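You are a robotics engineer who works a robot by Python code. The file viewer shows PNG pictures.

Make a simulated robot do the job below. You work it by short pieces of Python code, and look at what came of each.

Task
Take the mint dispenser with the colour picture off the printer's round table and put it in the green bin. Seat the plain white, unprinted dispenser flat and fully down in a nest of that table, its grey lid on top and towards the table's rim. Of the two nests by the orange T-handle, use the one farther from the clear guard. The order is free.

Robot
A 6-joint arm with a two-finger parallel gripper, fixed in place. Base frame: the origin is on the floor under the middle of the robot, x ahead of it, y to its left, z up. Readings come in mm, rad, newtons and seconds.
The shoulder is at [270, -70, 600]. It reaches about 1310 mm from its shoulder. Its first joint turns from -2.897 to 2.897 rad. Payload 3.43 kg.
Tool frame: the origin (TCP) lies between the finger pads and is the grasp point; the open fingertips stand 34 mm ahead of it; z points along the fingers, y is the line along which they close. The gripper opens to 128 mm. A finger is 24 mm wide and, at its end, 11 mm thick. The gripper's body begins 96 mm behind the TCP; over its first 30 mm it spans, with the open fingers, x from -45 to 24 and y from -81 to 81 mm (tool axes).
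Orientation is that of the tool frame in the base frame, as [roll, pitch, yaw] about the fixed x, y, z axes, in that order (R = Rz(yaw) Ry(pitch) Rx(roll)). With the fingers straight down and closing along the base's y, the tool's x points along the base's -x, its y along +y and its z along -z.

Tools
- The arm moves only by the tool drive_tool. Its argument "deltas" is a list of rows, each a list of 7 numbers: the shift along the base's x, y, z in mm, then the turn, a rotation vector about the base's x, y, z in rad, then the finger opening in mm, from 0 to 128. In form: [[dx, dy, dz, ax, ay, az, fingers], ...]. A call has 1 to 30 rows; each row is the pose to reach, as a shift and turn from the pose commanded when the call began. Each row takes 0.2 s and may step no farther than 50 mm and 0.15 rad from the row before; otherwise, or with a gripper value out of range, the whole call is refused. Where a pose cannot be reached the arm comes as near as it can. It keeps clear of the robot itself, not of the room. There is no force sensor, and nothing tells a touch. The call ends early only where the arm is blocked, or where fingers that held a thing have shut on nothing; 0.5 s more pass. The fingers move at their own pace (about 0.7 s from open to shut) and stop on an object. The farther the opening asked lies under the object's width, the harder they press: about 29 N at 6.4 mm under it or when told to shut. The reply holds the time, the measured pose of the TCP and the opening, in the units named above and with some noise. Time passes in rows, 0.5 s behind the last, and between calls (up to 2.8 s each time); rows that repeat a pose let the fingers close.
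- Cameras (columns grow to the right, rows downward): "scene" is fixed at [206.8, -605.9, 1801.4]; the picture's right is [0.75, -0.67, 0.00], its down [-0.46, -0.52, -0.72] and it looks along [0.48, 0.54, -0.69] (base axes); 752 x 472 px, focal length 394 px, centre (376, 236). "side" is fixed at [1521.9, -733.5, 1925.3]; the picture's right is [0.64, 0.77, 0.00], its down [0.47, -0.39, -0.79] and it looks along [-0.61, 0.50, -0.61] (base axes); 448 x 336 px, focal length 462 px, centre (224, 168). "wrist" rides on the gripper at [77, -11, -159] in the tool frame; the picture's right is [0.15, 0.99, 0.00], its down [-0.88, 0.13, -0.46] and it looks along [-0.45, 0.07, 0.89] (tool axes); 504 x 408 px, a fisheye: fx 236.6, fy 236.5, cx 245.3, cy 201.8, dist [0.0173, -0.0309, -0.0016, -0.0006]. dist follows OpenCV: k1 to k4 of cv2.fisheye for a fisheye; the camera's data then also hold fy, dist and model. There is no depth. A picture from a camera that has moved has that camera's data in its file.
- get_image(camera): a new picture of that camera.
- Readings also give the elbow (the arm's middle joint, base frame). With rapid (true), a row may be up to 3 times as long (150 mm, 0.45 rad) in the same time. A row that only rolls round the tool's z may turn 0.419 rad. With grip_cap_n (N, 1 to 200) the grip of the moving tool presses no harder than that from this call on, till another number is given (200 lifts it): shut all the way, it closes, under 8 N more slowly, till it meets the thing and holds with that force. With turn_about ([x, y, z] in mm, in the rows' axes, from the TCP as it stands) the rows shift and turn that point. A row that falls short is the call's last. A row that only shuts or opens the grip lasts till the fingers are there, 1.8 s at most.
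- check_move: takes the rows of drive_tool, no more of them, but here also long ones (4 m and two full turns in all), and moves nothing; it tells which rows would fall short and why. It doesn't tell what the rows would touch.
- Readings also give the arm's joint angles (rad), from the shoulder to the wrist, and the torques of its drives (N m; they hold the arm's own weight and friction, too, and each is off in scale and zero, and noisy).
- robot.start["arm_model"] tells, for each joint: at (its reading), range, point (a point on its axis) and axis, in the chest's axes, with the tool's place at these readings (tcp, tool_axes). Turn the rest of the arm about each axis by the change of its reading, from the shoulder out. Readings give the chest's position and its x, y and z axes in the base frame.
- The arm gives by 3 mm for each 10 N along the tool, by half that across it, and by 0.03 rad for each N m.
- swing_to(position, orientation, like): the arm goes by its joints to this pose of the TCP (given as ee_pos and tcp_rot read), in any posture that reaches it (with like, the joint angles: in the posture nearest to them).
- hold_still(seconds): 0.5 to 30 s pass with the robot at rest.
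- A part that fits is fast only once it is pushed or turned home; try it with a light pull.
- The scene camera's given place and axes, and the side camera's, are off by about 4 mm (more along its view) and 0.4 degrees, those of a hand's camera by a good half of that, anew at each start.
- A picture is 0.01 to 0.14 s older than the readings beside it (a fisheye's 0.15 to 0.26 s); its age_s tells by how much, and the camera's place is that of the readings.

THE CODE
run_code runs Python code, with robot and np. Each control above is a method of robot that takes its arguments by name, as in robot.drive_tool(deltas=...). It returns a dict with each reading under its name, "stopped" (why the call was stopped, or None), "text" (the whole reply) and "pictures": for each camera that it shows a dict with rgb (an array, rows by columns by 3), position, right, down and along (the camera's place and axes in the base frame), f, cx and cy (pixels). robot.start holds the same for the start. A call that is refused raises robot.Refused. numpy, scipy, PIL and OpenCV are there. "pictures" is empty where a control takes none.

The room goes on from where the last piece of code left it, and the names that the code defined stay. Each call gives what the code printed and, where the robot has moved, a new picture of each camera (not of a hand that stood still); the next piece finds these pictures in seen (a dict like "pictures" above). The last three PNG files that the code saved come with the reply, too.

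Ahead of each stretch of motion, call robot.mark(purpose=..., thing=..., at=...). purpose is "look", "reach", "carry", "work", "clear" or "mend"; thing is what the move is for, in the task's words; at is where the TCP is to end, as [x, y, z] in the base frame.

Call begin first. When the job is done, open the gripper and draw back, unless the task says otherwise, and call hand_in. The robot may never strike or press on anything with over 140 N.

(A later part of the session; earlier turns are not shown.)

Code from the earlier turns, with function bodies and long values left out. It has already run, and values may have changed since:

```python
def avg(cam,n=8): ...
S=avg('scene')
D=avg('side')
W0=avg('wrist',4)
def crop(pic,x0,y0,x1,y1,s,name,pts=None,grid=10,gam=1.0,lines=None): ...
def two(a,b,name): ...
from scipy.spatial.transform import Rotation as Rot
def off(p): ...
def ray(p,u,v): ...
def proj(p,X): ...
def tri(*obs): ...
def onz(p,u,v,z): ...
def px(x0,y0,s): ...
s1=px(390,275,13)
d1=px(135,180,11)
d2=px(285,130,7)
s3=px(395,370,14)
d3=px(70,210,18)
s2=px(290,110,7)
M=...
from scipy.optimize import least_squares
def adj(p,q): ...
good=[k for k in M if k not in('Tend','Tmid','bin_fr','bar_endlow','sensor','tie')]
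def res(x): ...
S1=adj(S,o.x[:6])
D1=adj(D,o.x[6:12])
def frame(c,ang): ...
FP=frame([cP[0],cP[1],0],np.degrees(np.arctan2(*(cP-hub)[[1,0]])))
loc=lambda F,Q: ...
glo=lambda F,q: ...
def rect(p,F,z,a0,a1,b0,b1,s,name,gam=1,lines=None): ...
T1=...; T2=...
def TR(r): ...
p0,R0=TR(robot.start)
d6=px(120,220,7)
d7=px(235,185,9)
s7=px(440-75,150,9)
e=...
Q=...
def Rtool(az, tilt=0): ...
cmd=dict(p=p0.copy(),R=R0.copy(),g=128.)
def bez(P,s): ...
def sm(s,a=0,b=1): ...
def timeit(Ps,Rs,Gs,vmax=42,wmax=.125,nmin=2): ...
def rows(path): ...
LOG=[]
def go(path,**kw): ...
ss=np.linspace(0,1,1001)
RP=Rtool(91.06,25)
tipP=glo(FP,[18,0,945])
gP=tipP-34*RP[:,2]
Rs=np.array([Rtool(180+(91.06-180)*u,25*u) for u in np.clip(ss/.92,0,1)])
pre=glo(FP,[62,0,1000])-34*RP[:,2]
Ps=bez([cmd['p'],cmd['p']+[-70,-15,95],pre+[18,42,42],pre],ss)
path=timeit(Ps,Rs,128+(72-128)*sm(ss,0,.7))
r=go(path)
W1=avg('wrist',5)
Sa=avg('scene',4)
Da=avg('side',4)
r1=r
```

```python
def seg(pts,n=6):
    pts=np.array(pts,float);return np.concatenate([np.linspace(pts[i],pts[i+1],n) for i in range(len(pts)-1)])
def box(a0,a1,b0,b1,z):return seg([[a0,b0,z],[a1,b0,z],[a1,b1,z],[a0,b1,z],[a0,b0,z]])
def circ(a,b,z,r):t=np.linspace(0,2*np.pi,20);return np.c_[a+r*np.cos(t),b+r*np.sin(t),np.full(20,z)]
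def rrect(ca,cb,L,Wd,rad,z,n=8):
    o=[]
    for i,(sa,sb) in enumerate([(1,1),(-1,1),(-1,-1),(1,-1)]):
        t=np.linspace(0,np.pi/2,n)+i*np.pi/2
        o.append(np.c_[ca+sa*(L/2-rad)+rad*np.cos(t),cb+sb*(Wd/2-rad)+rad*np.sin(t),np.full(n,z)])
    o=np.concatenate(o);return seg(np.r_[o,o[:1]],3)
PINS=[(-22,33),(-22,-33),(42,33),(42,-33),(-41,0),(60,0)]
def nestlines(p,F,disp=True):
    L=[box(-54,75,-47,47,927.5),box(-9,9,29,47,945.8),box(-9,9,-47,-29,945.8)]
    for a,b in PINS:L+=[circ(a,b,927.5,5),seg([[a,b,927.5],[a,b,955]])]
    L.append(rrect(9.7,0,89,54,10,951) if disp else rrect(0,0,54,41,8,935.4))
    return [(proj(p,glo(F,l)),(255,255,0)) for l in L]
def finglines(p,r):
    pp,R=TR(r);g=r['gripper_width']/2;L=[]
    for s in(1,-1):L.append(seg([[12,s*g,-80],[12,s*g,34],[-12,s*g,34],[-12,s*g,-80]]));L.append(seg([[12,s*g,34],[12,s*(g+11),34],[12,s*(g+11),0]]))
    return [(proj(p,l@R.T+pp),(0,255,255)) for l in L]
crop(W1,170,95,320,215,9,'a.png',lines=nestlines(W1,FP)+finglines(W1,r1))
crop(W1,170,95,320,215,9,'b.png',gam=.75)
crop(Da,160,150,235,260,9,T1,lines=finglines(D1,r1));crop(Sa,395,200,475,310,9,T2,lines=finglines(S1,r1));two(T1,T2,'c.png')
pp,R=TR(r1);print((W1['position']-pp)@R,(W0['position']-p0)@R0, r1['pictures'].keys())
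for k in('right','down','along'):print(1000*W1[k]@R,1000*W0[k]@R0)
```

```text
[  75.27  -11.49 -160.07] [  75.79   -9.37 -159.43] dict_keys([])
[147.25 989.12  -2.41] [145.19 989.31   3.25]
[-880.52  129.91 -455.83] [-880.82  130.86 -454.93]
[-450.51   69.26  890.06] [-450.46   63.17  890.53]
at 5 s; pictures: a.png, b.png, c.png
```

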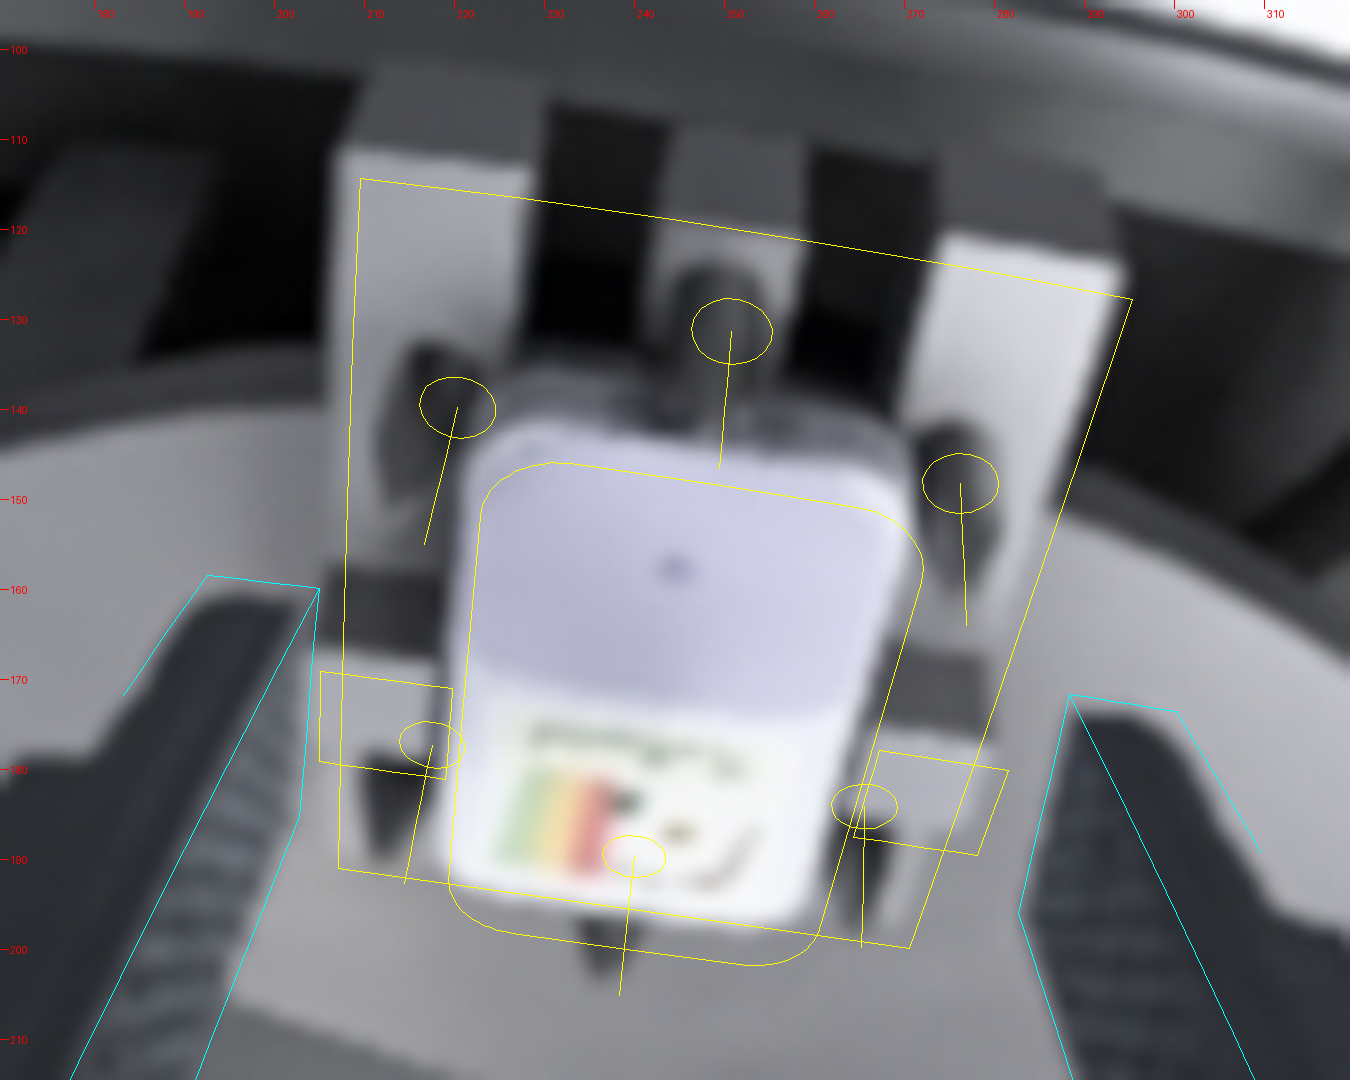

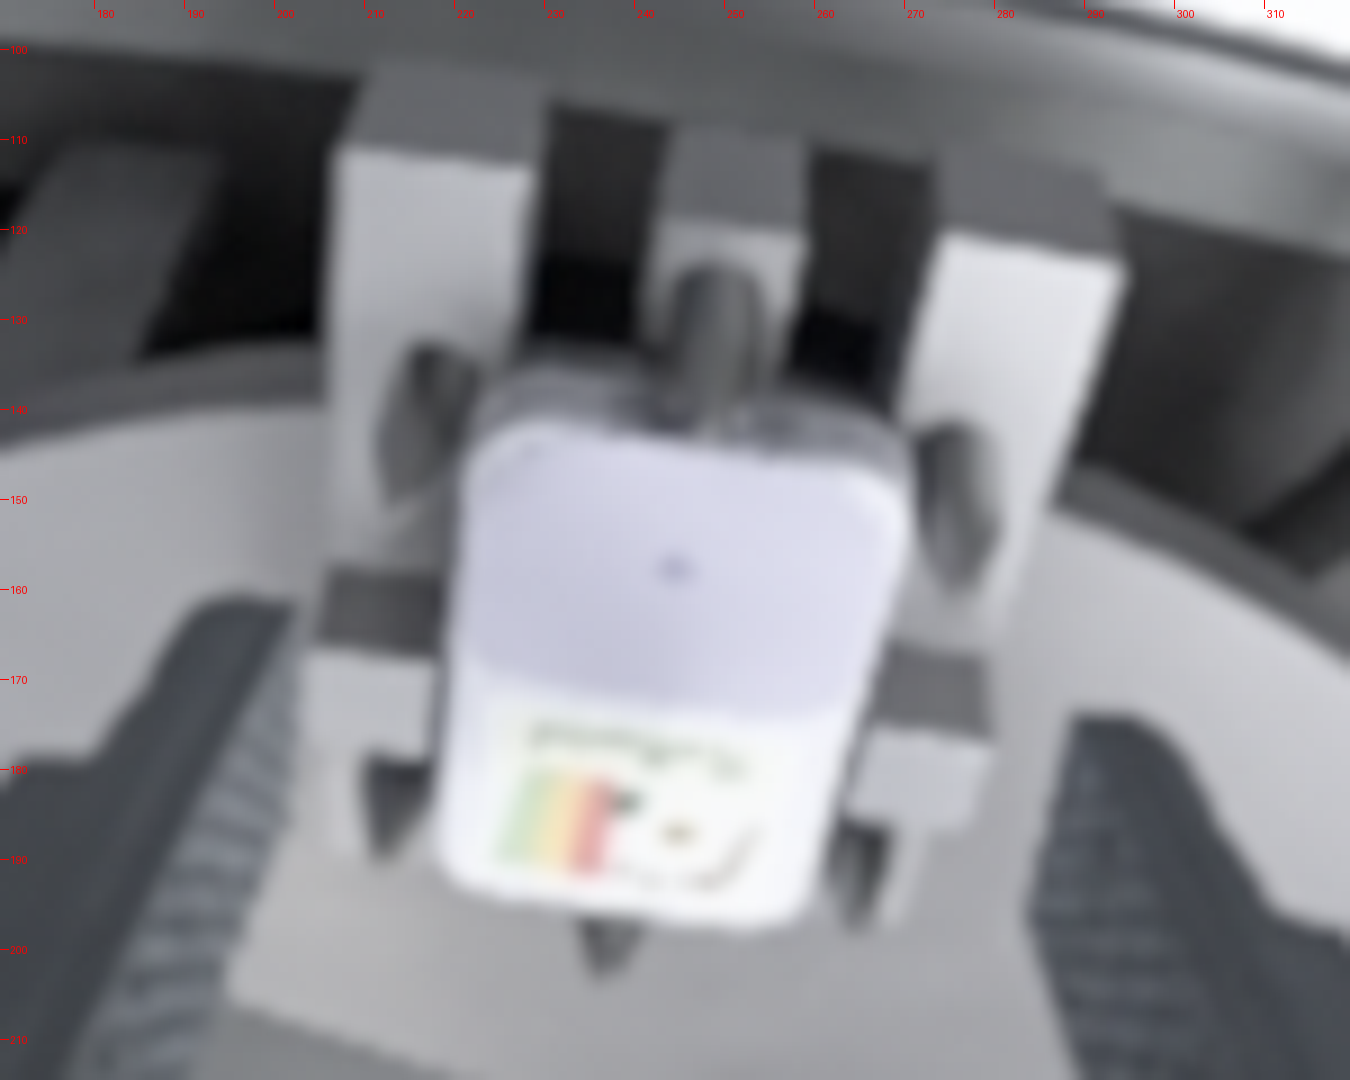

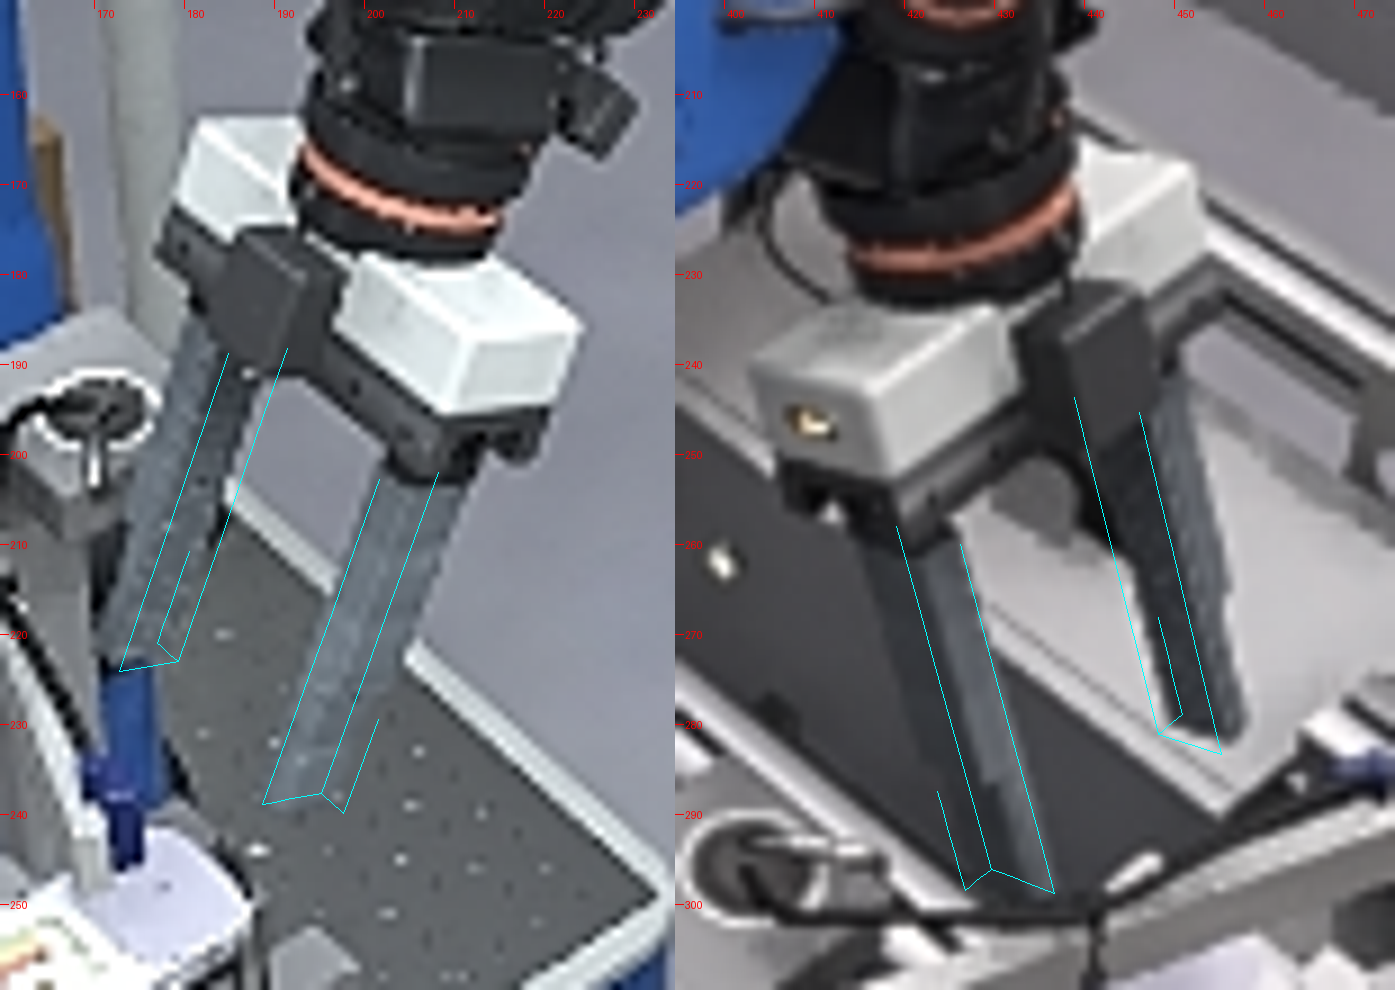

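```python
crop(W1,395,120,475,200,10,T1);crop(S,482,238,537,293,14,T2,grid=5);two(T1,T2,'a.png')
crop(W1,35,90,165,220,6,T1,gam=.8);crop(W1,150,15,240,90,9,T2,gam=.8);two(T1,T2,'b.png')
crop(S,368,340,432,404,12,T1,grid=5);crop(W1,320,190,400,255,10,T2,gam=.8);two(T1,T2,'c.png')
```

```text
at 5 s; pictures: a.png, b.png, c.png
```

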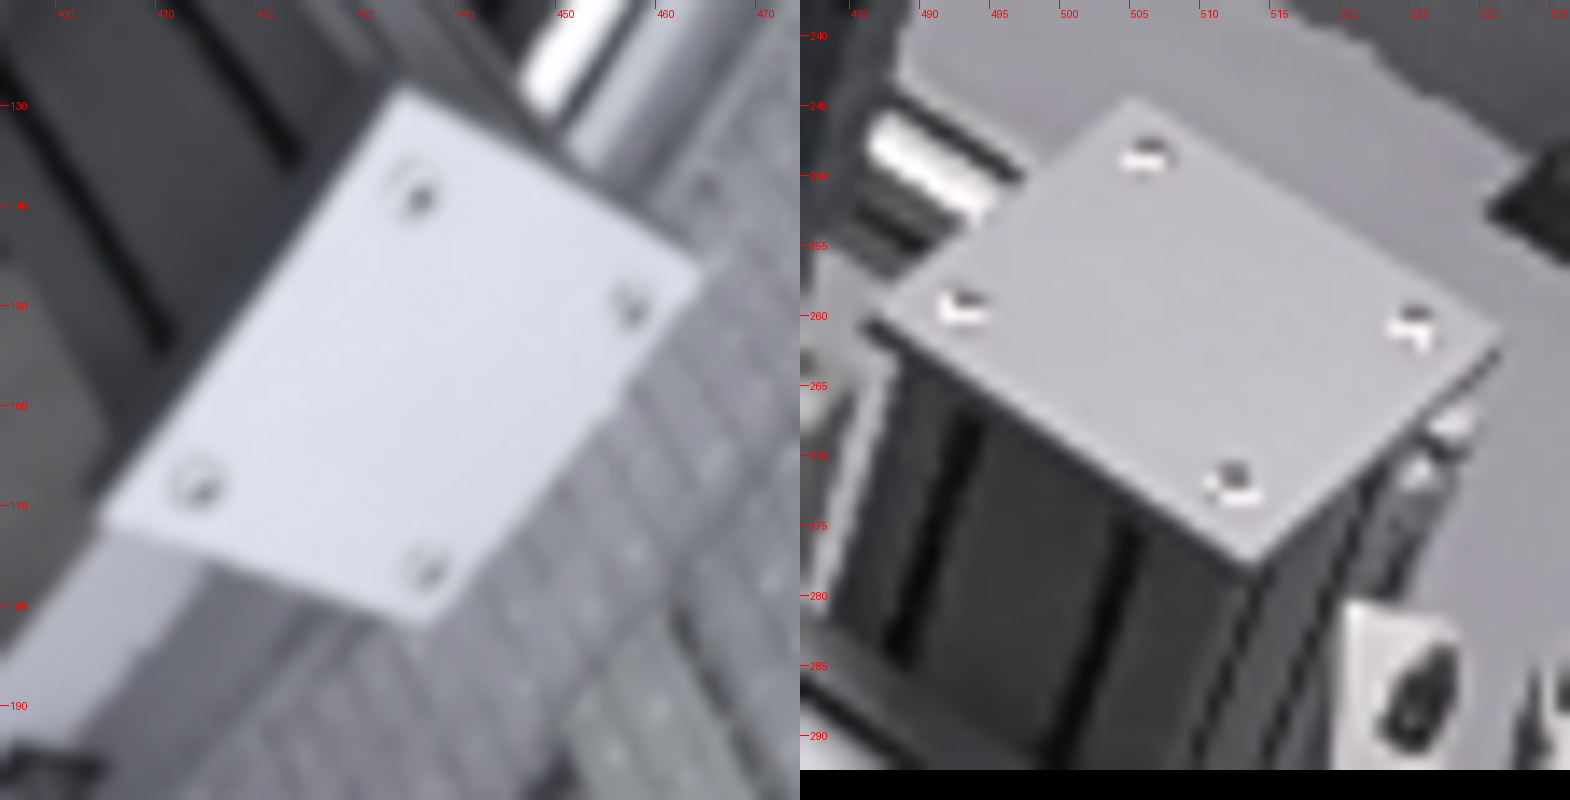

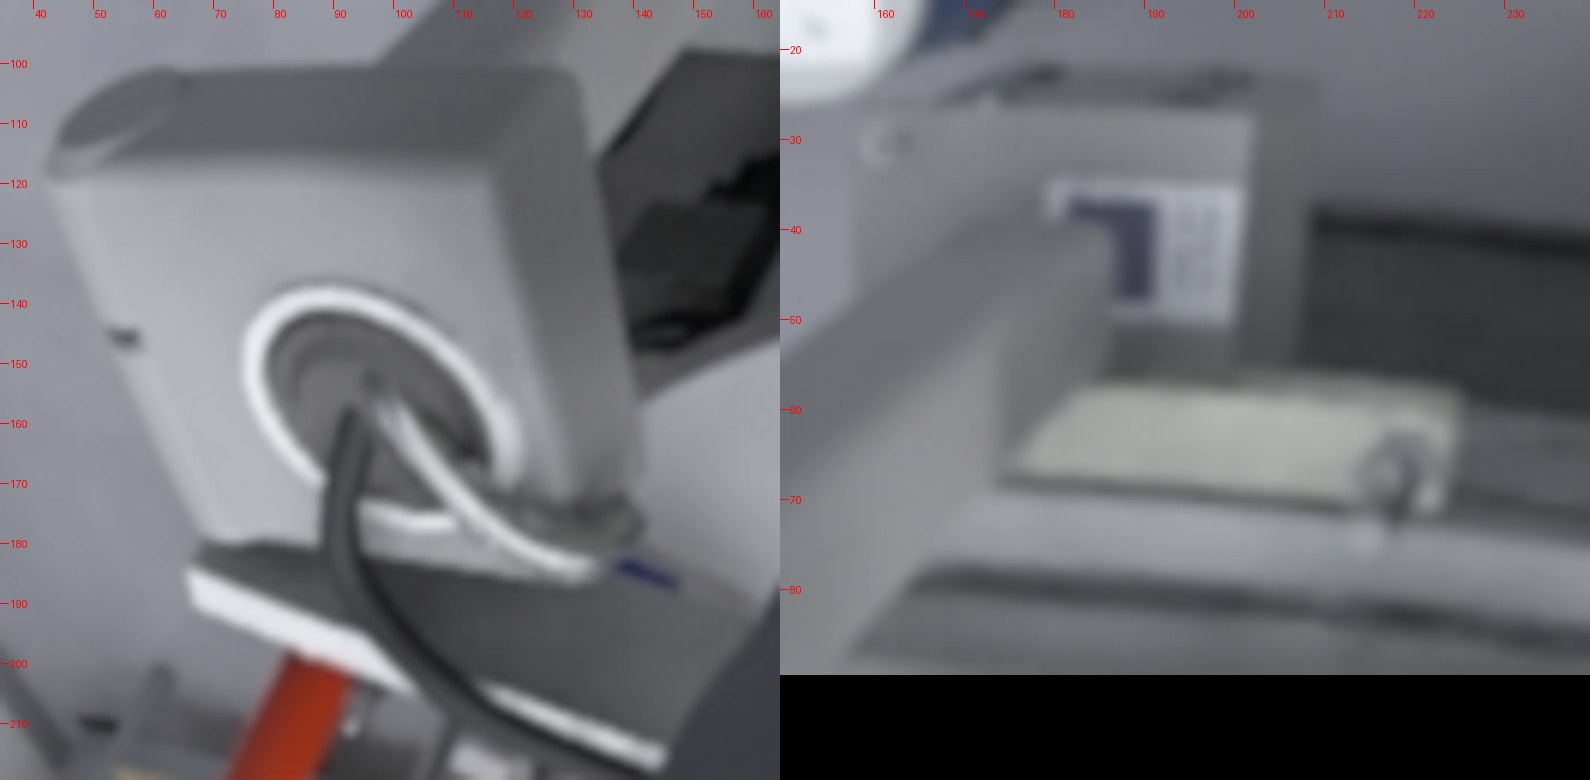

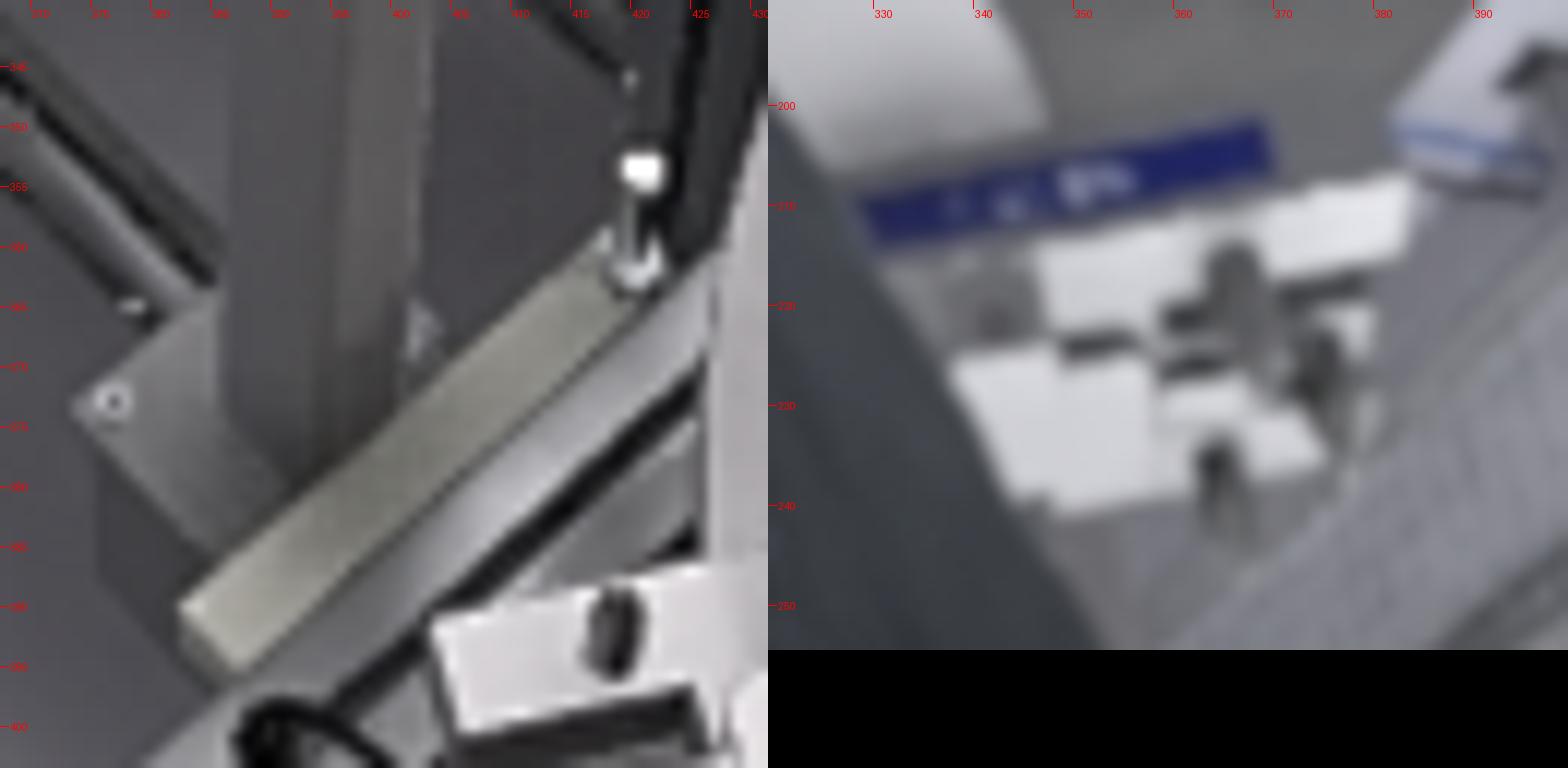

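```python
w1=px(170,95,9);w1a=px(395,120,10);s8=px(482-800/14,238,14);w1b=px(35,90,6);w1c=px(150-780/9,15,9);s9=px(368,340,12);w1d=px(320-76.8,190,10);s6=px(505,272,14)
da=px(160,150,9);sa=px(395-75,200,9);w0a=px(60,140,6);w0b=px(150,160,6)
shots={'W0':(W0,robot.start),'W1':(W1,r1)}
def camR(p):return np.c_[p['right'],p['down'],p['along']]
def ortho(R):u,_,v=np.linalg.svd(R);return u@v
# observations: (point, camera, pixel, sigma)
OBS=[]
def ob(pt,cam,uv,s=.35):OBS.append((pt,cam,np.array(uv,float),s))
for k in good:
    if k[:3] in('Tn_','Pn_') or k=='hub' or (k[0]=='b' and len(k)==2):continue
    s=.35 if k in('whitedot','Pred','ring','h1','h2','h3','h4') else .7
    ob(k,'S',M[k][0],s);ob(k,'D',M[k][1],s)
# nest points: ('N',index,name,sign); index 0=P,1=T,-1=third
for k,pt in {'Tn_c1':(1,'ci',-1),'Tn_c2':(1,'ci',1),'Tn_c3':(1,'co',-1),'Tn_blk1':(1,'blk',-1),'Tn_blk2':(1,'blk',1),'Tn_pad':(1,'pad',0),'Pn_c1':(0,'ci',1),'Pn_c2':(0,'ci',-1),'Pn_blk1':(0,'blk',1),'Pn_blk2':(0,'blk',-1),'hub':(0,'hub',0)}.items():
    ob(('N',)+pt,'S',M[k][0]);ob(('N',)+pt,'D',M[k][1])
for i in range(1,7):
    ob(('N',2-i,'bolt',1),'S',M['b%d'%i][0],.2);ob(('N',2-i,'bolt',1),'D',M['b%d'%i][1],.2)
for pt,uv in [((-1,'co',1),(222,121)),((-1,'ci',1),(189,630)),((-1,'ci',-1),(716,758)),((-1,'blk',1),(278,362)),((-1,'blk',-1),(693,462))]: ob(('N',)+pt,'S',s6(*uv))
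for pt,uv in [((-1,'blk',1),(438,660)),((-1,'co',1),(648,737)),((-1,'ci',1),(315,633))]: ob(('N',)+pt,'D',d6(*uv),.45)
ob(('N',0,'co',-1),'D',d1(716,853),.45)
ob(('N',-1,'co',1),'W1',w1d(1416,172),1)
for pt,uv,s in [((0,'co',1),(335,148),.5),((0,'co',-1),(1129,264),.5),((0,'blk',1),(369,704),.5),((0,'blk',-1),(920,780),.5),((0,'pi',1),(384,863),.7),((0,'pi',-1),(857,936),.7),((0,'pei',0),(601,984),.7),((0,'po',-1),(958,600),1),((0,'po',1),(393,515),1.2)]: ob(('N',)+pt,'W1',w1(*uv),s)
for pt,a,b in [((1,'peo',0),(302,495),(486,165)),((1,'po',1),(483,690),(272,268)),((1,'pi',-1),(735,172),(690,522))]:
    ob(('N',)+pt,'S',s3(*a),.6);ob(('N',)+pt,'D',d3(*b),.9)
ob('Pred','W1',w1(624,802),.5)
ob('Pol','W1',w1(678,833),.4);ob('Pol','S',s1(981,565),.25);ob('Pol','D',d1(330,874),.3)
ob('Pdot','W1',w1(675,568),.4);ob('Pdot','D',d1(475,753),.3)
ob('ring','W1',w1b(384,412),1)
for n,a,b in [('sc1',(417,193),(962,303)),('sc2',(630,305),(1147,154)),('sc3',(425,570),(1412,322)),('sc4',(198,486),(1234,483))]: ob(n,'W1',w1a(*a),.5);ob(n,'S',s8(*b),.3)
ob('sc1','D',d6(1020,746));ob('sc1','W0',w0a(609,472),.5)
ob('pc1','W1',w1a(400,85),.6);ob('pc1','S',s8(866,307),.5);ob('pc1','W0',w0a(692,405),.6)
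ob('bs','W1',w1c(885,145),.7);ob('bs','S',s9(113,400))
# tool points
def tob(n,shot,cam,uv,s=.5):ob(('T',shot,n),cam,uv,s)
tob('c++','W1','D',da(584,322));tob('c-+','W1','D',da(466,338));tob('c--','W1','D',da(199,121))
tob('c+-','W1','S',sa(748,362));tob('c--','W1','S',sa(871,384));tob('c-+','W1','S',sa(1192,166))
tob('c+-','W0','D',d7(140,585));tob('c--','W0','D',d7(249,695));tob('c-+','W0','D',d7(585,458));tob('c+-','W0','S',s7(1060,658));tob('c--','W0','S',s7(1143,587))
tob('f+-','W1','W1',w1(303,605),.8);tob('f++','W1','W1',w1(1071,710),.6);tob('f-+','W1','W1',w1(1024,918),.8);tob('f--','W1','W1',w1(290,815),1.2)
tob('f+-','W0','W0',w0a(680,112),1.2);tob('f++','W0','W0',w0b(1012,112),.8)
NP=dict(ci=[-54,47,927.5],co=[75,47,927.5],blk=[0,38,946],pad=[0,0,935.4],hub=[-228,0,904],bolt=[-174,-7,904],pi=[-22,33,955],po=[42,33,955],pei=[-41,0,955],peo=[60,0,955])
def solve(verbose=True):
    global C,SOL
    Rm=ortho(np.mean([TR(r)[1].T@camR(p) for p,r in shots.values()],0))
    tm=np.mean([(p['position']-TR(r)[0])@(camR(p)@Rm.T) for p,r in shots.values()]+[[77,-11,-159]]*3,0)
    TP={k:(p['position']-ortho(camR(p)@Rm.T)@tm,ortho(camR(p)@Rm.T)) for k,(p,r) in shots.items()}
    V={'S':np.zeros(6),'D':np.zeros(6),'Wm':np.zeros(6),'tab':np.array([763.4,-536.6,91.06,228,0,0]),'body':np.array([23,66.5,-146.]),'fin':np.array([11,33,0.])}
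    for k in shots:V['e'+k]=np.zeros(6)
    for k in NP:V['n'+k]=np.array(NP[k],float)
    base={'S':S,'D':D,**{k:v[0] for k,v in shots.items()}}
    for n in {o[0] for o in OBS if isinstance(o[0],str)}: V['p'+n]=tri(*[(base[c],*uv) for pt,c,uv,s in OBS if pt==n])[0]
    keys=list(V);ix=np.cumsum([0]+[len(V[k]) for k in keys])
    def un(x):return {k:x[ix[i]:ix[i+1]] for i,k in enumerate(keys)}
    def build(v):
        c={'S':adj(S,v['S']*[1,1,1,1e-3,1e-3,1e-3]),'D':adj(D,v['D']*[1,1,1,1e-3,1e-3,1e-3])};T={}
        Rw=Rot.from_rotvec(v['Wm'][3:]*1e-3).as_matrix()@Rm;tw=tm+v['Wm'][:3]
        for k in shots:
            R=Rot.from_rotvec(v['e'+k][3:]*1e-3).as_matrix()@TP[k][1];p=TP[k][0]+v['e'+k][:3];T[k]=(p,R)
            q=dict(shots[k][0]);Q=R@Rw;q.update(position=p+R@tw,right=Q[:,0],down=Q[:,1],along=Q[:,2]);c[k]=q
        return c,T,Rw,tw
    def point(v,T,pt):
        if isinstance(pt,str):return v['p'+pt]
        if pt[0]=='N':
            t=v['tab'];q=v['n'+pt[2]]*[1,pt[3],1]+[t[3],0,0];Q=glo(frame([t[0],t[1],0],t[2]+60*pt[1]),q);Q[2]+=1e-3*(t[4]*(Q[0]-t[0])+t[5]*(Q[1]-t[1]));return Q
        n=pt[2];sx=1 if n[1]=='+' else -1;sy=1 if n[2]=='+' else -1
        q=v['body']*[sx,sy,1] if n[0]=='c' else np.array([sx*v['fin'][0],sy*(shots[pt[1]][1]['gripper_width']/2+v['fin'][2]),v['fin'][1]])
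        return T[pt[1]][0]+T[pt[1]][1]@q
    def res(x):
        v=un(x);c,T,_,_=build(v)
        r=[(proj(c[cam],point(v,T,pt))[0]-uv)/s for pt,cam,uv,s in OBS]
        r+=[v['S']/[3.5,3.5,3.5,5,5,5],v['D']/[3.5,3.5,3.5,5,5,5],v['Wm']/[1.7,1.7,2,3,3,3]]+[v['e'+k]/[.4,.4,.4,1.2,1.2,1.2] for k in shots]
        r+=[(v['n'+k]-NP[k])/20 for k in NP]+[(v['fin']-[11,33,0])/[1,1,1],v['tab'][4:]/1.5]
        r+=[np.array([v['nblk'][0],v['nci'][1]-v['nco'][1],v['nci'][2]-v['nco'][2],v['nhub'][0]+v['tab'][3],v['npi'][1]-v['npo'][1],v['npi'][2]-v['npo'][2],v['npi'][2]-v['npei'][2],v['npi'][2]-v['npeo'][2]])/.05]
        return np.concatenate(r)
    o=least_squares(res,np.concatenate([V[k] for k in keys]),loss='soft_l1',f_scale=1.5,max_nfev=25)
    v=un(o.x);C,T,Rw,tw=build(v);sd=un(np.sqrt(np.diag(np.linalg.pinv(o.jac.T@o.jac))))
    SOL=dict(v=v,T=T,Rm=Rm,tm=tm,Rw=Rw,tw=tw)
    print('cost',o.cost,len(o.fun)-len(o.x),'tm',tm)
    for k in keys:
        if verbose and (k[0]!='p' or k[1] in 'Pw'):print(k,v[k],sd[k])
    for i,(pt,cam,uv,s) in enumerate(OBS):
        e=o.fun[2*i:2*i+2]
        if np.abs(e).max()>2.2:print('out',pt,cam,e*s)
def nestF(i):
    t=SOL['v']['tab'];a=t[2]+60*i;return frame([t[0]+t[3]*np.cos(np.radians(a)),t[1]+t[3]*np.sin(np.radians(a)),0],a)
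def toolof(p):
    R=ortho(camR(p)@SOL['Rm'].T);return p['position']-R@SOL['tm'],R
def wcal(p):
    t,R=toolof(p);q=dict(p);Q=R@SOL['Rw'];q.update(position=t+R@SOL['tw'],right=Q[:,0],down=Q[:,1],along=Q[:,2]);return q
solve();print(nestF(0)[0],nestF(1)[0])
t,R=toolof(W1);print(t-cmd['p'],1000*Rot.from_matrix(R@cmd['R'].T).as_rotvec())
t,R=toolof(W0);print(t-p0,1000*Rot.from_matrix(R@R0.T).as_rotvec())
```

```text
cost 31.032018296979018 187 tm [  76.41  -10.77 -159.3 ]
S [3.23 1.91 4.72 1.99 4.44 1.35] [2.15 2.21 2.48 1.89 1.9  2.17]
D [ 2.03  1.55  1.06 -2.93  1.54  0.53] [2.66 2.53 2.66 1.89 1.94 2.15]
Wm [-0.28  0.22 -0.57 -1.3  -0.66  1.54] [0.73 0.58 1.08 2.2  2.58 2.2 ]
tab [ 761.09 -534.41   90.94  227.99    0.28    0.22] [0.81 1.24 0.13 0.62 1.29 1.43]
body [  22.85   63.59 -144.79] [0.58 0.58 1.33]
fin [11.31 33.13  0.74] [0.35 0.94 0.4 ]
eW0 [-0.1  -0.18 -0.02  0.28 -0.29  0.05] [0.38 0.41 0.38 1.2  1.2  1.19]
eW1 [ 0.04  0.13 -0.04  0.2  -0.43 -0.14] [0.37 0.39 0.38 1.17 1.16 1.15]
nci [-53.44  47.43 926.44] [0.49 0.27 1.35]
nco [ 75.23  47.43 926.44] [0.53 0.27 1.35]
nblk [ -0.    38.17 945.41] [0.05 0.27 1.3 ]
npad [ -0.26  -0.   934.09] [ 0.83 20.    1.84]
nhub [-227.99   -0.    902.09] [ 0.63 20.    1.72]
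nbolt [-174.44   -7.48  902.4 ] [0.55 0.16 1.35]
npi [-22.27  33.96 955.38] [1.23 0.47 1.54]
npo [ 42.72  33.95 955.38] [1.03 0.47 1.54]
npei [-42.59   0.   955.38] [ 2.05 20.    1.54]
npeo [ 61.15   0.   955.38] [ 1.31 20.    1.54]
pwhitedot [861.03 200.97 976.07] [1.35 1.73 2.15]
pPred [ 755.58 -315.48  949.45] [0.72 1.07 1.42]
pPol [ 764.39 -320.76  948.57] [0.63 0.99 1.31]
pPdot [ 756.28 -270.31  950.58] [0.61 1.04 1.42]
out ('T', 'W0', 'c--') D [ 0.89 -1.13]
[ 757.36 -306.45    0.  ] [ 561.81 -423.66    0.  ]
[-1.33 -0.85  3.9 ] [0.11 6.49 2.79]
[0.61 0.86 0.1 ] [-2.9  0.1 -1. ]
at 5 s; pictures: none, as the robot has not moved
```

```python
FP=nestF(0);FT=nestF(1);azP=SOL['v']['tab'][2]
def offs(p):
    t,R=toolof(p);return t-cmd['p'],R@cmd['R'].T
def rpath(Ra,Rb,u):
    w=Rot.from_matrix(Rb@Ra.T).as_rotvec();return Rot.from_rotvec(np.outer(u,w)).as_matrix()@Ra
def report(p,F,Rwant):
    t,R=toolof(p);print('tip in frame',loc(F,t+34*R[:,2]),'rot err mrad',1000*Rot.from_matrix(R@Rwant.T).as_rotvec()@F[1],'offset',t-cmd['p'],1000*Rot.from_matrix(R@cmd['R'].T).as_rotvec())
RP=Rtool(azP,25);gP=glo(FP,[19.5,0,943])-34*RP[:,2]
dp,dR=offs(W1)
tg=gP-20*RP[:,2]-dp
Ps=bez([cmd['p'],tg-15*RP[:,2],tg],ss)
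r2=go(timeit(Ps,rpath(cmd['R'],dR.T@RP,ss),np.full(len(ss),72.),vmax=22))
W2=avg('wrist',5);Sb=avg('scene',4);Db=avg('side',4);report(W2,FP,RP)
PINS=[(-22.3,33.9),(-22.3,-33.9),(42.7,33.9),(42.7,-33.9),(-42,0),(61,0)]
def nestlines(p,F,disp=True):
    v=SOL['v'];zp=v['nci'][2];zb=v['nblk'][2];w=v['nci'][1];bb=v['nblk'][1]
    L=[box(v['nci'][0],v['nco'][0],-w,w,zp),box(-9,9,bb-9,bb+9,zb),box(-9,9,-bb-9,-bb+9,zb)]
    for a,b in PINS:L+=[circ(a,b,zp,5),seg([[a,b,zp],[a,b,v['npi'][2]]])]
    L.append(rrect(9.7,0,89,54,10,zb+4.5) if disp else rrect(0,0,54,41,8,v['npad'][2]))
    return [(proj(p,glo(F,l)),(255,255,0)) for l in L]
crop(W2,160,100,320,240,8,'a.png',lines=nestlines(wcal(W2),FP))
crop(W2,160,100,320,240,8,'b.png',gam=.75)
```

```text
time_s: 5.8
ee_pos: [756.1, -261.4, 991.8]
tcp_rot: [3.138, 0.434, 1.579]
gripper_width: 73.3
joint angles: [0.175, -0.072, 0.0, 1.639, -0.428, 1.492, 1.403]
joint torques: [2.61, -17.47, -2.35, -16.47, -0.09, -0.6, 1.02]
elbow: [272.3, -72.1, 1174.5]
joints allow a turn about the tool's z of: [1.571, -4.363]
chest position: [270.9, -0.8, 597.9]
chest axes: [[1.0, 0.0001, -0.0015], [-0.0001, 1.0, 0.0009], [0.0015, -0.0009, 1.0]]
stopped None err [-1.9   1.88  3.76] [ 2.5   3.26 -3.84]
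tip in frame [ 30.3   -1.92 960.19] rot err mrad [-5.5  -1.16 -4.24] offset [0.44 1.49 2.98] [ 1.37  1.01 -1.45]
at 6 s; pictures: scene, wrist, side, a.png, b.png
```

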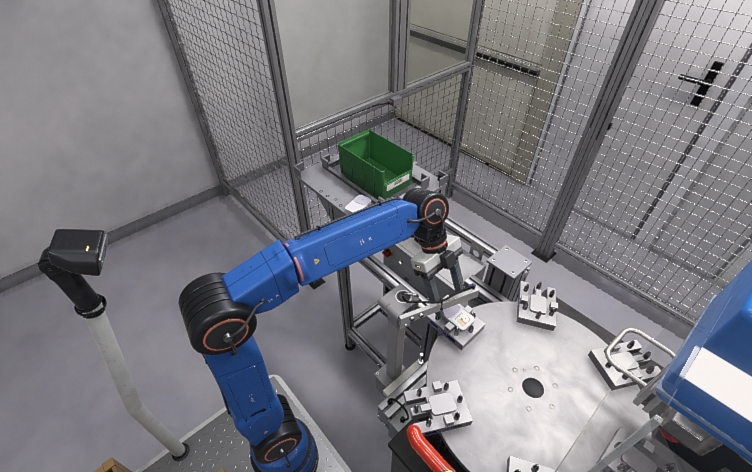

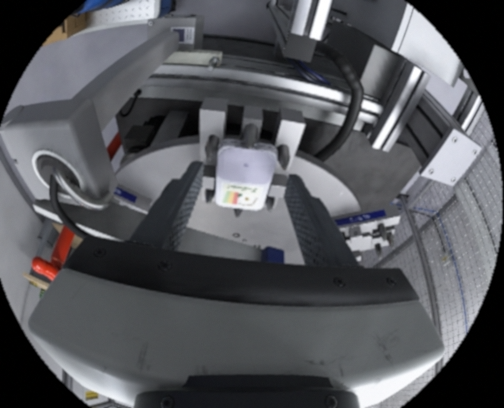

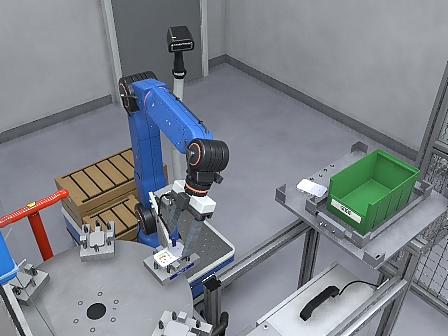

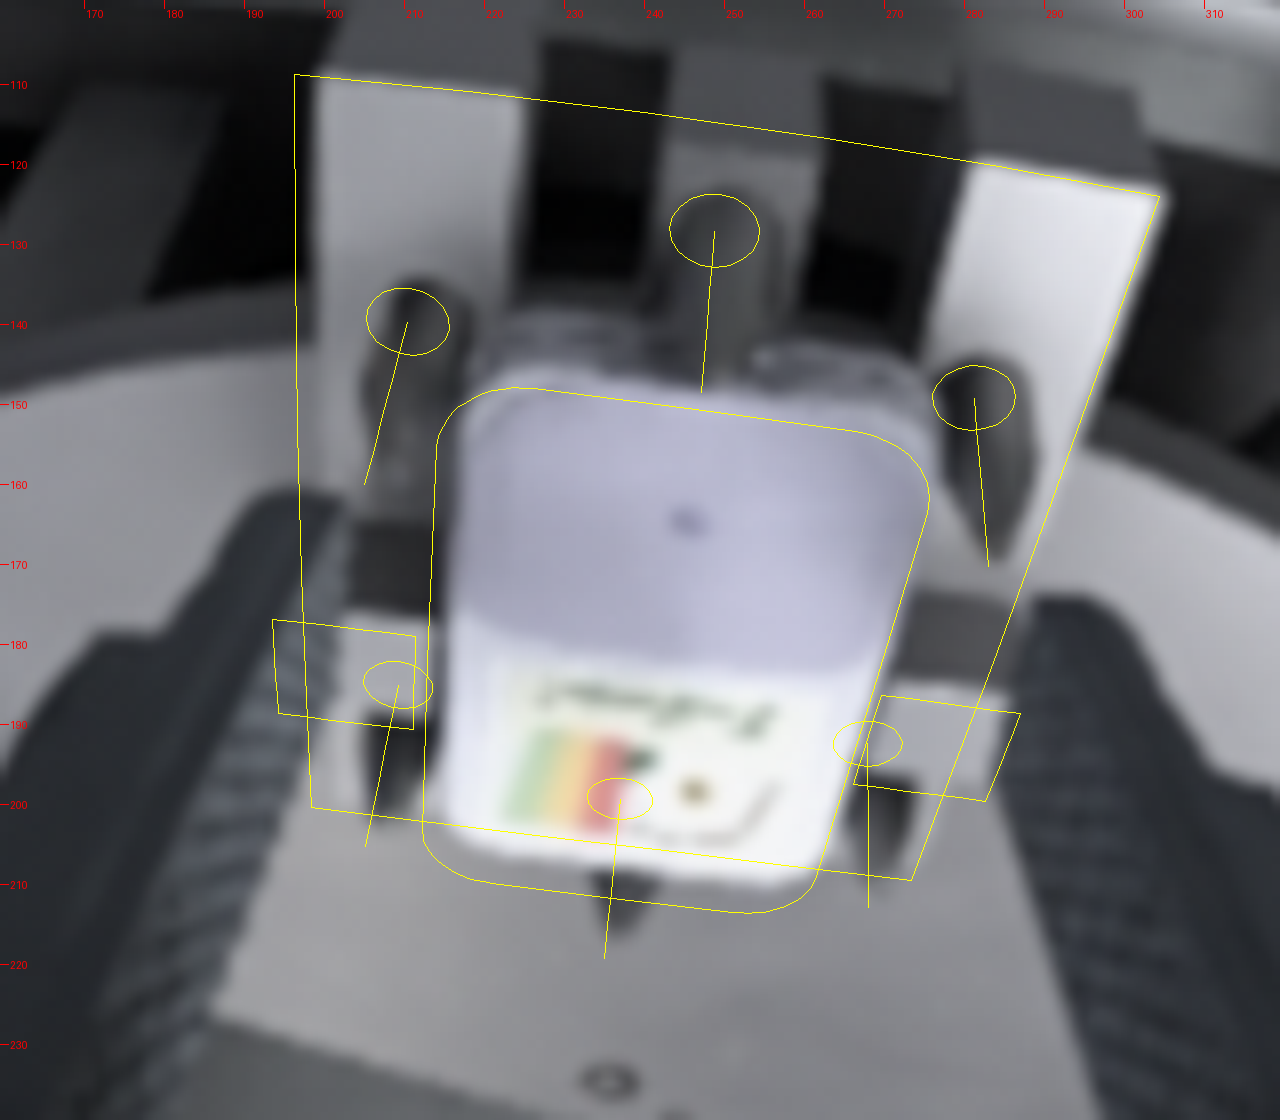

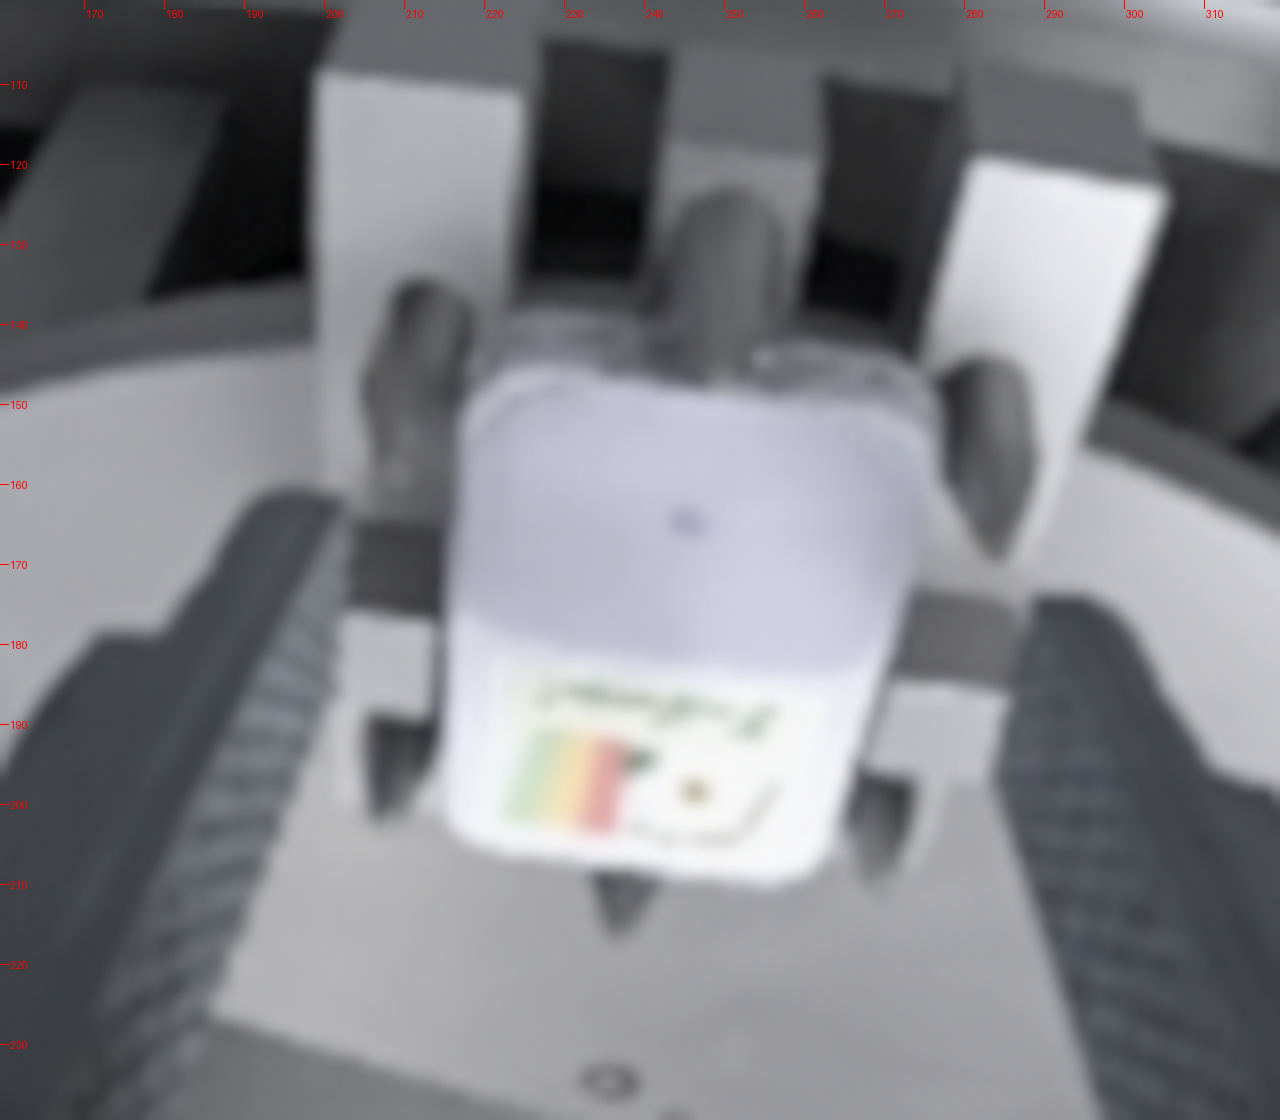

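```python
import inspect
def meanpose(p,r,Rm,tm):
    Rc=ortho(camR(p)@Rm.T);pr,Rr=TR(r);R=ortho(Rc+Rr)
    return (p['position']-Rc@tm+pr)/2,R
EXTRA=[]
def solve(verbose=True):
    global C,SOL
    Rn=ortho(np.array([[.15,.99,0],[-.88,.13,-.46],[-.45,.07,.89]]).T)
    Rm=ortho(np.mean([TR(r)[1].T@camR(p) for p,r in shots.values()]+[Rn]*2,0))
    tm=np.mean([(p['position']-TR(r)[0])@(camR(p)@Rm.T) for p,r in shots.values()]+[[77,-11,-159]]*12,0)
    TP={k:meanpose(p,r,Rm,tm) for k,(p,r) in shots.items()}
    V={'S':np.zeros(6),'D':np.zeros(6),'Wm':np.zeros(6),'tab':np.array([763.4,-536.6,91.06,228,0,0]),'body':np.array([23,66.5,-146.]),'fin':np.array([11,33,0.])}
    for k in shots:V['e'+k]=np.zeros(6)
    for k in NP:V['n'+k]=np.array(NP[k],float)
    base={'S':S,'D':D,**{k:v[0] for k,v in shots.items()}}
    for n in sorted({o[0] for o in OBS if isinstance(o[0],str)}): V['p'+n]=tri(*[(base[c],*uv) for pt,c,uv,s in OBS if pt==n])[0]
    for k in V:
        if k in SOL['v']:V[k]=SOL['v'][k].copy()
    keys=list(V);ix=np.cumsum([0]+[len(V[k]) for k in keys])
    def un(x):return {k:x[ix[i]:ix[i+1]] for i,k in enumerate(keys)}
    def build(v):
        c={'S':adj(S,v['S']*[1,1,1,1e-3,1e-3,1e-3]),'D':adj(D,v['D']*[1,1,1,1e-3,1e-3,1e-3])};T={}
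        Rw=Rot.from_rotvec(v['Wm'][3:]*1e-3).as_matrix()@Rm;tw=tm+v['Wm'][:3]
        for k in shots:
            R=Rot.from_rotvec(v['e'+k][3:]*1e-3).as_matrix()@TP[k][1];p=TP[k][0]+v['e'+k][:3];T[k]=(p,R)
            q=dict(shots[k][0]);Q=R@Rw;q.update(position=p+R@tw,right=Q[:,0],down=Q[:,1],along=Q[:,2]);c[k]=q
        return c,T,Rw,tw
    def point(v,T,pt):
        if isinstance(pt,str):return v['p'+pt]
        if pt[0]=='N':
            t=v['tab'];q=v['n'+pt[2]];a=q[0]+t[3];b=q[1]*pt[3];an=np.radians(t[2]+60*pt[1]);c_,s_=np.cos(an),np.sin(an)
            x=c_*a-s_*b;y=s_*a+c_*b;return (t[0]+x,t[1]+y,q[2]+1e-3*(t[4]*x+t[5]*y))
        n=pt[2];sx=1 if n[1]=='+' else -1;sy=1 if n[2]=='+' else -1
        q=v['body']*[sx,sy,1] if n[0]=='c' else np.array([sx*v['fin'][0],sy*(shots[pt[1]][1]['gripper_width']/2+v['fin'][2]),v['fin'][1]])
        return T[pt[1]][0]+T[pt[1]][1]@q
    cams=np.array([o[1] for o in OBS]);UV=np.array([o[2] for o in OBS]);SG=np.array([o[3] for o in OBS])[:,None];mk={k:cams==k for k in set(cams)}
    def res(x):
        v=un(x);c,T,_,_=build(v);Q=np.array([point(v,T,o[0]) for o in OBS]);U=np.zeros_like(UV)
        for k,m in mk.items():U[m]=proj(c[k],Q[m])
        r=[((U-UV)/SG).ravel()]
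        r+=[v['S']/[3.5,3.5,3.5,5,5,5],v['D']/[3.5,3.5,3.5,5,5,5],v['Wm']/[1.7,1.7,2,3,3,3]]+[v['e'+k]/[.65,.65,.65,2,2,2] for k in shots]
        r+=[(v['n'+k]-NP[k])/20 for k in NP]+[(v['fin']-[11,33,0])/[1,1,1],v['tab'][4:]/1.5]
        r+=[np.array([v['nblk'][0],v['nci'][1]-v['nco'][1],v['nci'][2]-v['nco'][2],v['nhub'][0]+v['tab'][3],v['npi'][1]-v['npo'][1],v['npi'][2]-v['npo'][2],v['npi'][2]-v['npei'][2],v['npi'][2]-v['npeo'][2],
          v['ncs'][0]-v['nco'][0],v['ncs'][2]-v['nco'][2],v['nbo'][2]-v['nblk'][2],v['nbo'][0]+v['nbo'][1]-v['nblk'][1]])/.1]
        return np.concatenate(r)
    o=least_squares(res,np.concatenate([V[k] for k in keys]),loss='soft_l1',f_scale=1.5,max_nfev=25)
    v=un(o.x);C,T,Rw,tw=build(v);sd=un(np.sqrt(np.diag(np.linalg.pinv(o.jac.T@o.jac))))
    SOL=dict(v=v,T=T,Rm=Rm,tm=tm,Rw=Rw,tw=tw)
    print('cost',o.cost,len(o.fun)-len(o.x),'tm',tm)
    for k in keys:
        if verbose and (k[0]!='p' or k[1] in 'Pwh'):print(k,v[k],sd[k])
    for i,(pt,cam,uv,s) in enumerate(OBS):
        e=o.fun[2*i:2*i+2]
        if np.abs(e).max()>2.2:print('out',pt,cam,e*s)
def wcal(p,r):
    t,R=meanpose(p,r,SOL['Rm'],SOL['tm']);q=dict(p);Q=R@SOL['Rw'];q.update(position=t+R@SOL['tw'],right=Q[:,0],down=Q[:,1],along=Q[:,2]);return q
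NP.update(cs=[75,25,926.4],bo=[9,29,945.4])
shots['W2']=(W2,r2);w2=px(160,100,8)
for pt,uv,s in [((0,'co',1),(314,72),.5),((0,'co',-1),(1171,190),.5),((0,'cs',1),(527,92),.5),((0,'cs',-1),(970,155),.5),((0,'bo',1),(436,618),.5),((0,'bo',-1),(892,678),.5),((0,'pi',1),(379,822),.7),((0,'pi',-1),(877,890),.7),((0,'pei',0),(617,940),.7),((0,'po',-1),(999,562),.7)]: ob(('N',)+pt,'W2',w2(*uv),s)
for pt,uv,s in [((0,'cs',1),(535,168),.5),((0,'cs',-1),(943,232),.5),((0,'bo',1),(440,660),.5),((0,'bo',-1),(868,725),.5)]: ob(('N',)+pt,'W1',w1(*uv),s)
ob(('N',1,'cs',-1),'S',s3(160,441));ob(('N',-1,'cs',-1),'S',s6(593,207))
ob('Pred','W2',w2(639,762),.5);ob('Pol','W2',w2(695,792),.3);ob('Pdot','W2',w2(688,521),.3);ob(('N',0,'bolt',1),'W2',w2(609,1082),.4)
solve();FP=nestF(0);FT=nestF(1);azP=SOL['v']['tab'][2];print(FP[0],FT[0])
def rep(k,F,c=None):
    c=c or cmd;t,R=SOL['T'][k];print(k,'tip',loc(F,t+34*R[:,2]),'offset',t-c['p'],1000*Rot.from_matrix(R@c['R'].T).as_rotvec())
rep('W1',FP,LOG[0][0]);rep('W2',FP)
rect(C['W1'],FP,949.5,-60,80,-55,55,6,T1,gam=.8);rect(C['W2'],FP,949.5,-60,80,-55,55,6,T2,gam=.8);two(T1,T2,'a.png')
```

```text
cost 38.84150971660935 231 tm [  76.79  -10.82 -159.04]
S [2.95 1.66 3.17 2.08 4.3  0.64] [2.19 2.16 2.37 1.87 1.92 2.09]
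D [ 1.33  0.69  0.44 -3.27  0.8  -0.26] [2.58 2.47 2.62 1.87 1.92 2.06]
Wm [-0.45 -0.1  -0.23 -1.39 -1.85  1.33] [0.68 0.55 1.13 2.24 2.47 2.08]
tab [ 761.03 -534.98   90.88  228.09    0.49    0.3 ] [0.81 1.24 0.12 0.61 1.29 1.43]
body [  22.91   63.54 -143.96] [0.58 0.57 1.37]
fin [11.29 33.1   0.66] [0.35 0.93 0.4 ]
eW0 [-0.12 -0.28 -0.3   0.85 -0.23  0.11] [0.56 0.61 0.62 2.01 1.91 1.96]
eW1 [ 0.23 -0.01 -0.64  1.02 -1.3  -0.31] [0.47 0.51 0.63 1.94 1.82 1.71]
eW2 [-0.24  0.2   1.13 -1.09 -0.07  0.26] [0.47 0.54 0.77 2.02 1.92 1.76]
nci [-53.53  47.47 924.9 ] [0.48 0.25 1.4 ]
nco [ 75.05  47.5  924.9 ] [0.45 0.25 1.4 ]
nblk [ -0.01  38.24 943.69] [0.1  0.25 1.35]
npad [ -0.37  -0.   932.44] [ 0.82 20.    1.89]
nhub [-228.1   -0.   900.5] [ 0.61 20.    1.75]
nbolt [-174.53   -7.46  900.79] [0.53 0.16 1.38]
npi [-22.05  33.97 953.51] [1.16 0.37 1.55]
npo [ 41.92  33.97 953.52] [0.97 0.37 1.55]
npei [-42.22   0.   953.51] [ 1.71 20.    1.55]
npeo [ 61.04   0.   953.52] [ 1.3  20.    1.55]
ncs [ 75.05  24.45 924.91] [0.45 0.26 1.4 ]
nbo [  9.42  28.83 943.68] [0.37 0.3  1.36]
pPdot [ 756.56 -270.7   948.85] [0.56 1.05 1.45]
pPol [ 764.72 -321.2   946.82] [0.6  1.   1.33]
pPred [ 756.15 -315.93  947.54] [0.67 1.1  1.43]
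ph1 [793.7  345.12 961.56] [1.58 2.16 2.44]
ph2 [795.09 309.25 961.07] [1.54 2.07 2.41]
ph3 [804.25 274.57 961.41] [1.48 1.96 2.34]
ph4 [797.76 237.78 960.9 ] [1.43 1.88 2.31]
pwhitedot [861.61 200.53 974.42] [1.36 1.75 2.19]
out ('T', 'W0', 'c--') D [ 0.75 -1.24]
[ 757.52 -306.91    0.  ] [ 561.76 -423.98    0.  ]
W1 tip [  58.66   -0.06 1002.75] offset [-1.17 -0.59  2.78] [1.66 6.72 0.51]
W2 tip [ 31.11  -0.11 961.83] offset [-1.12  1.82  4.62] [ 1.36  2.49 -3.28]
at 6 s; pictures: a.png
```

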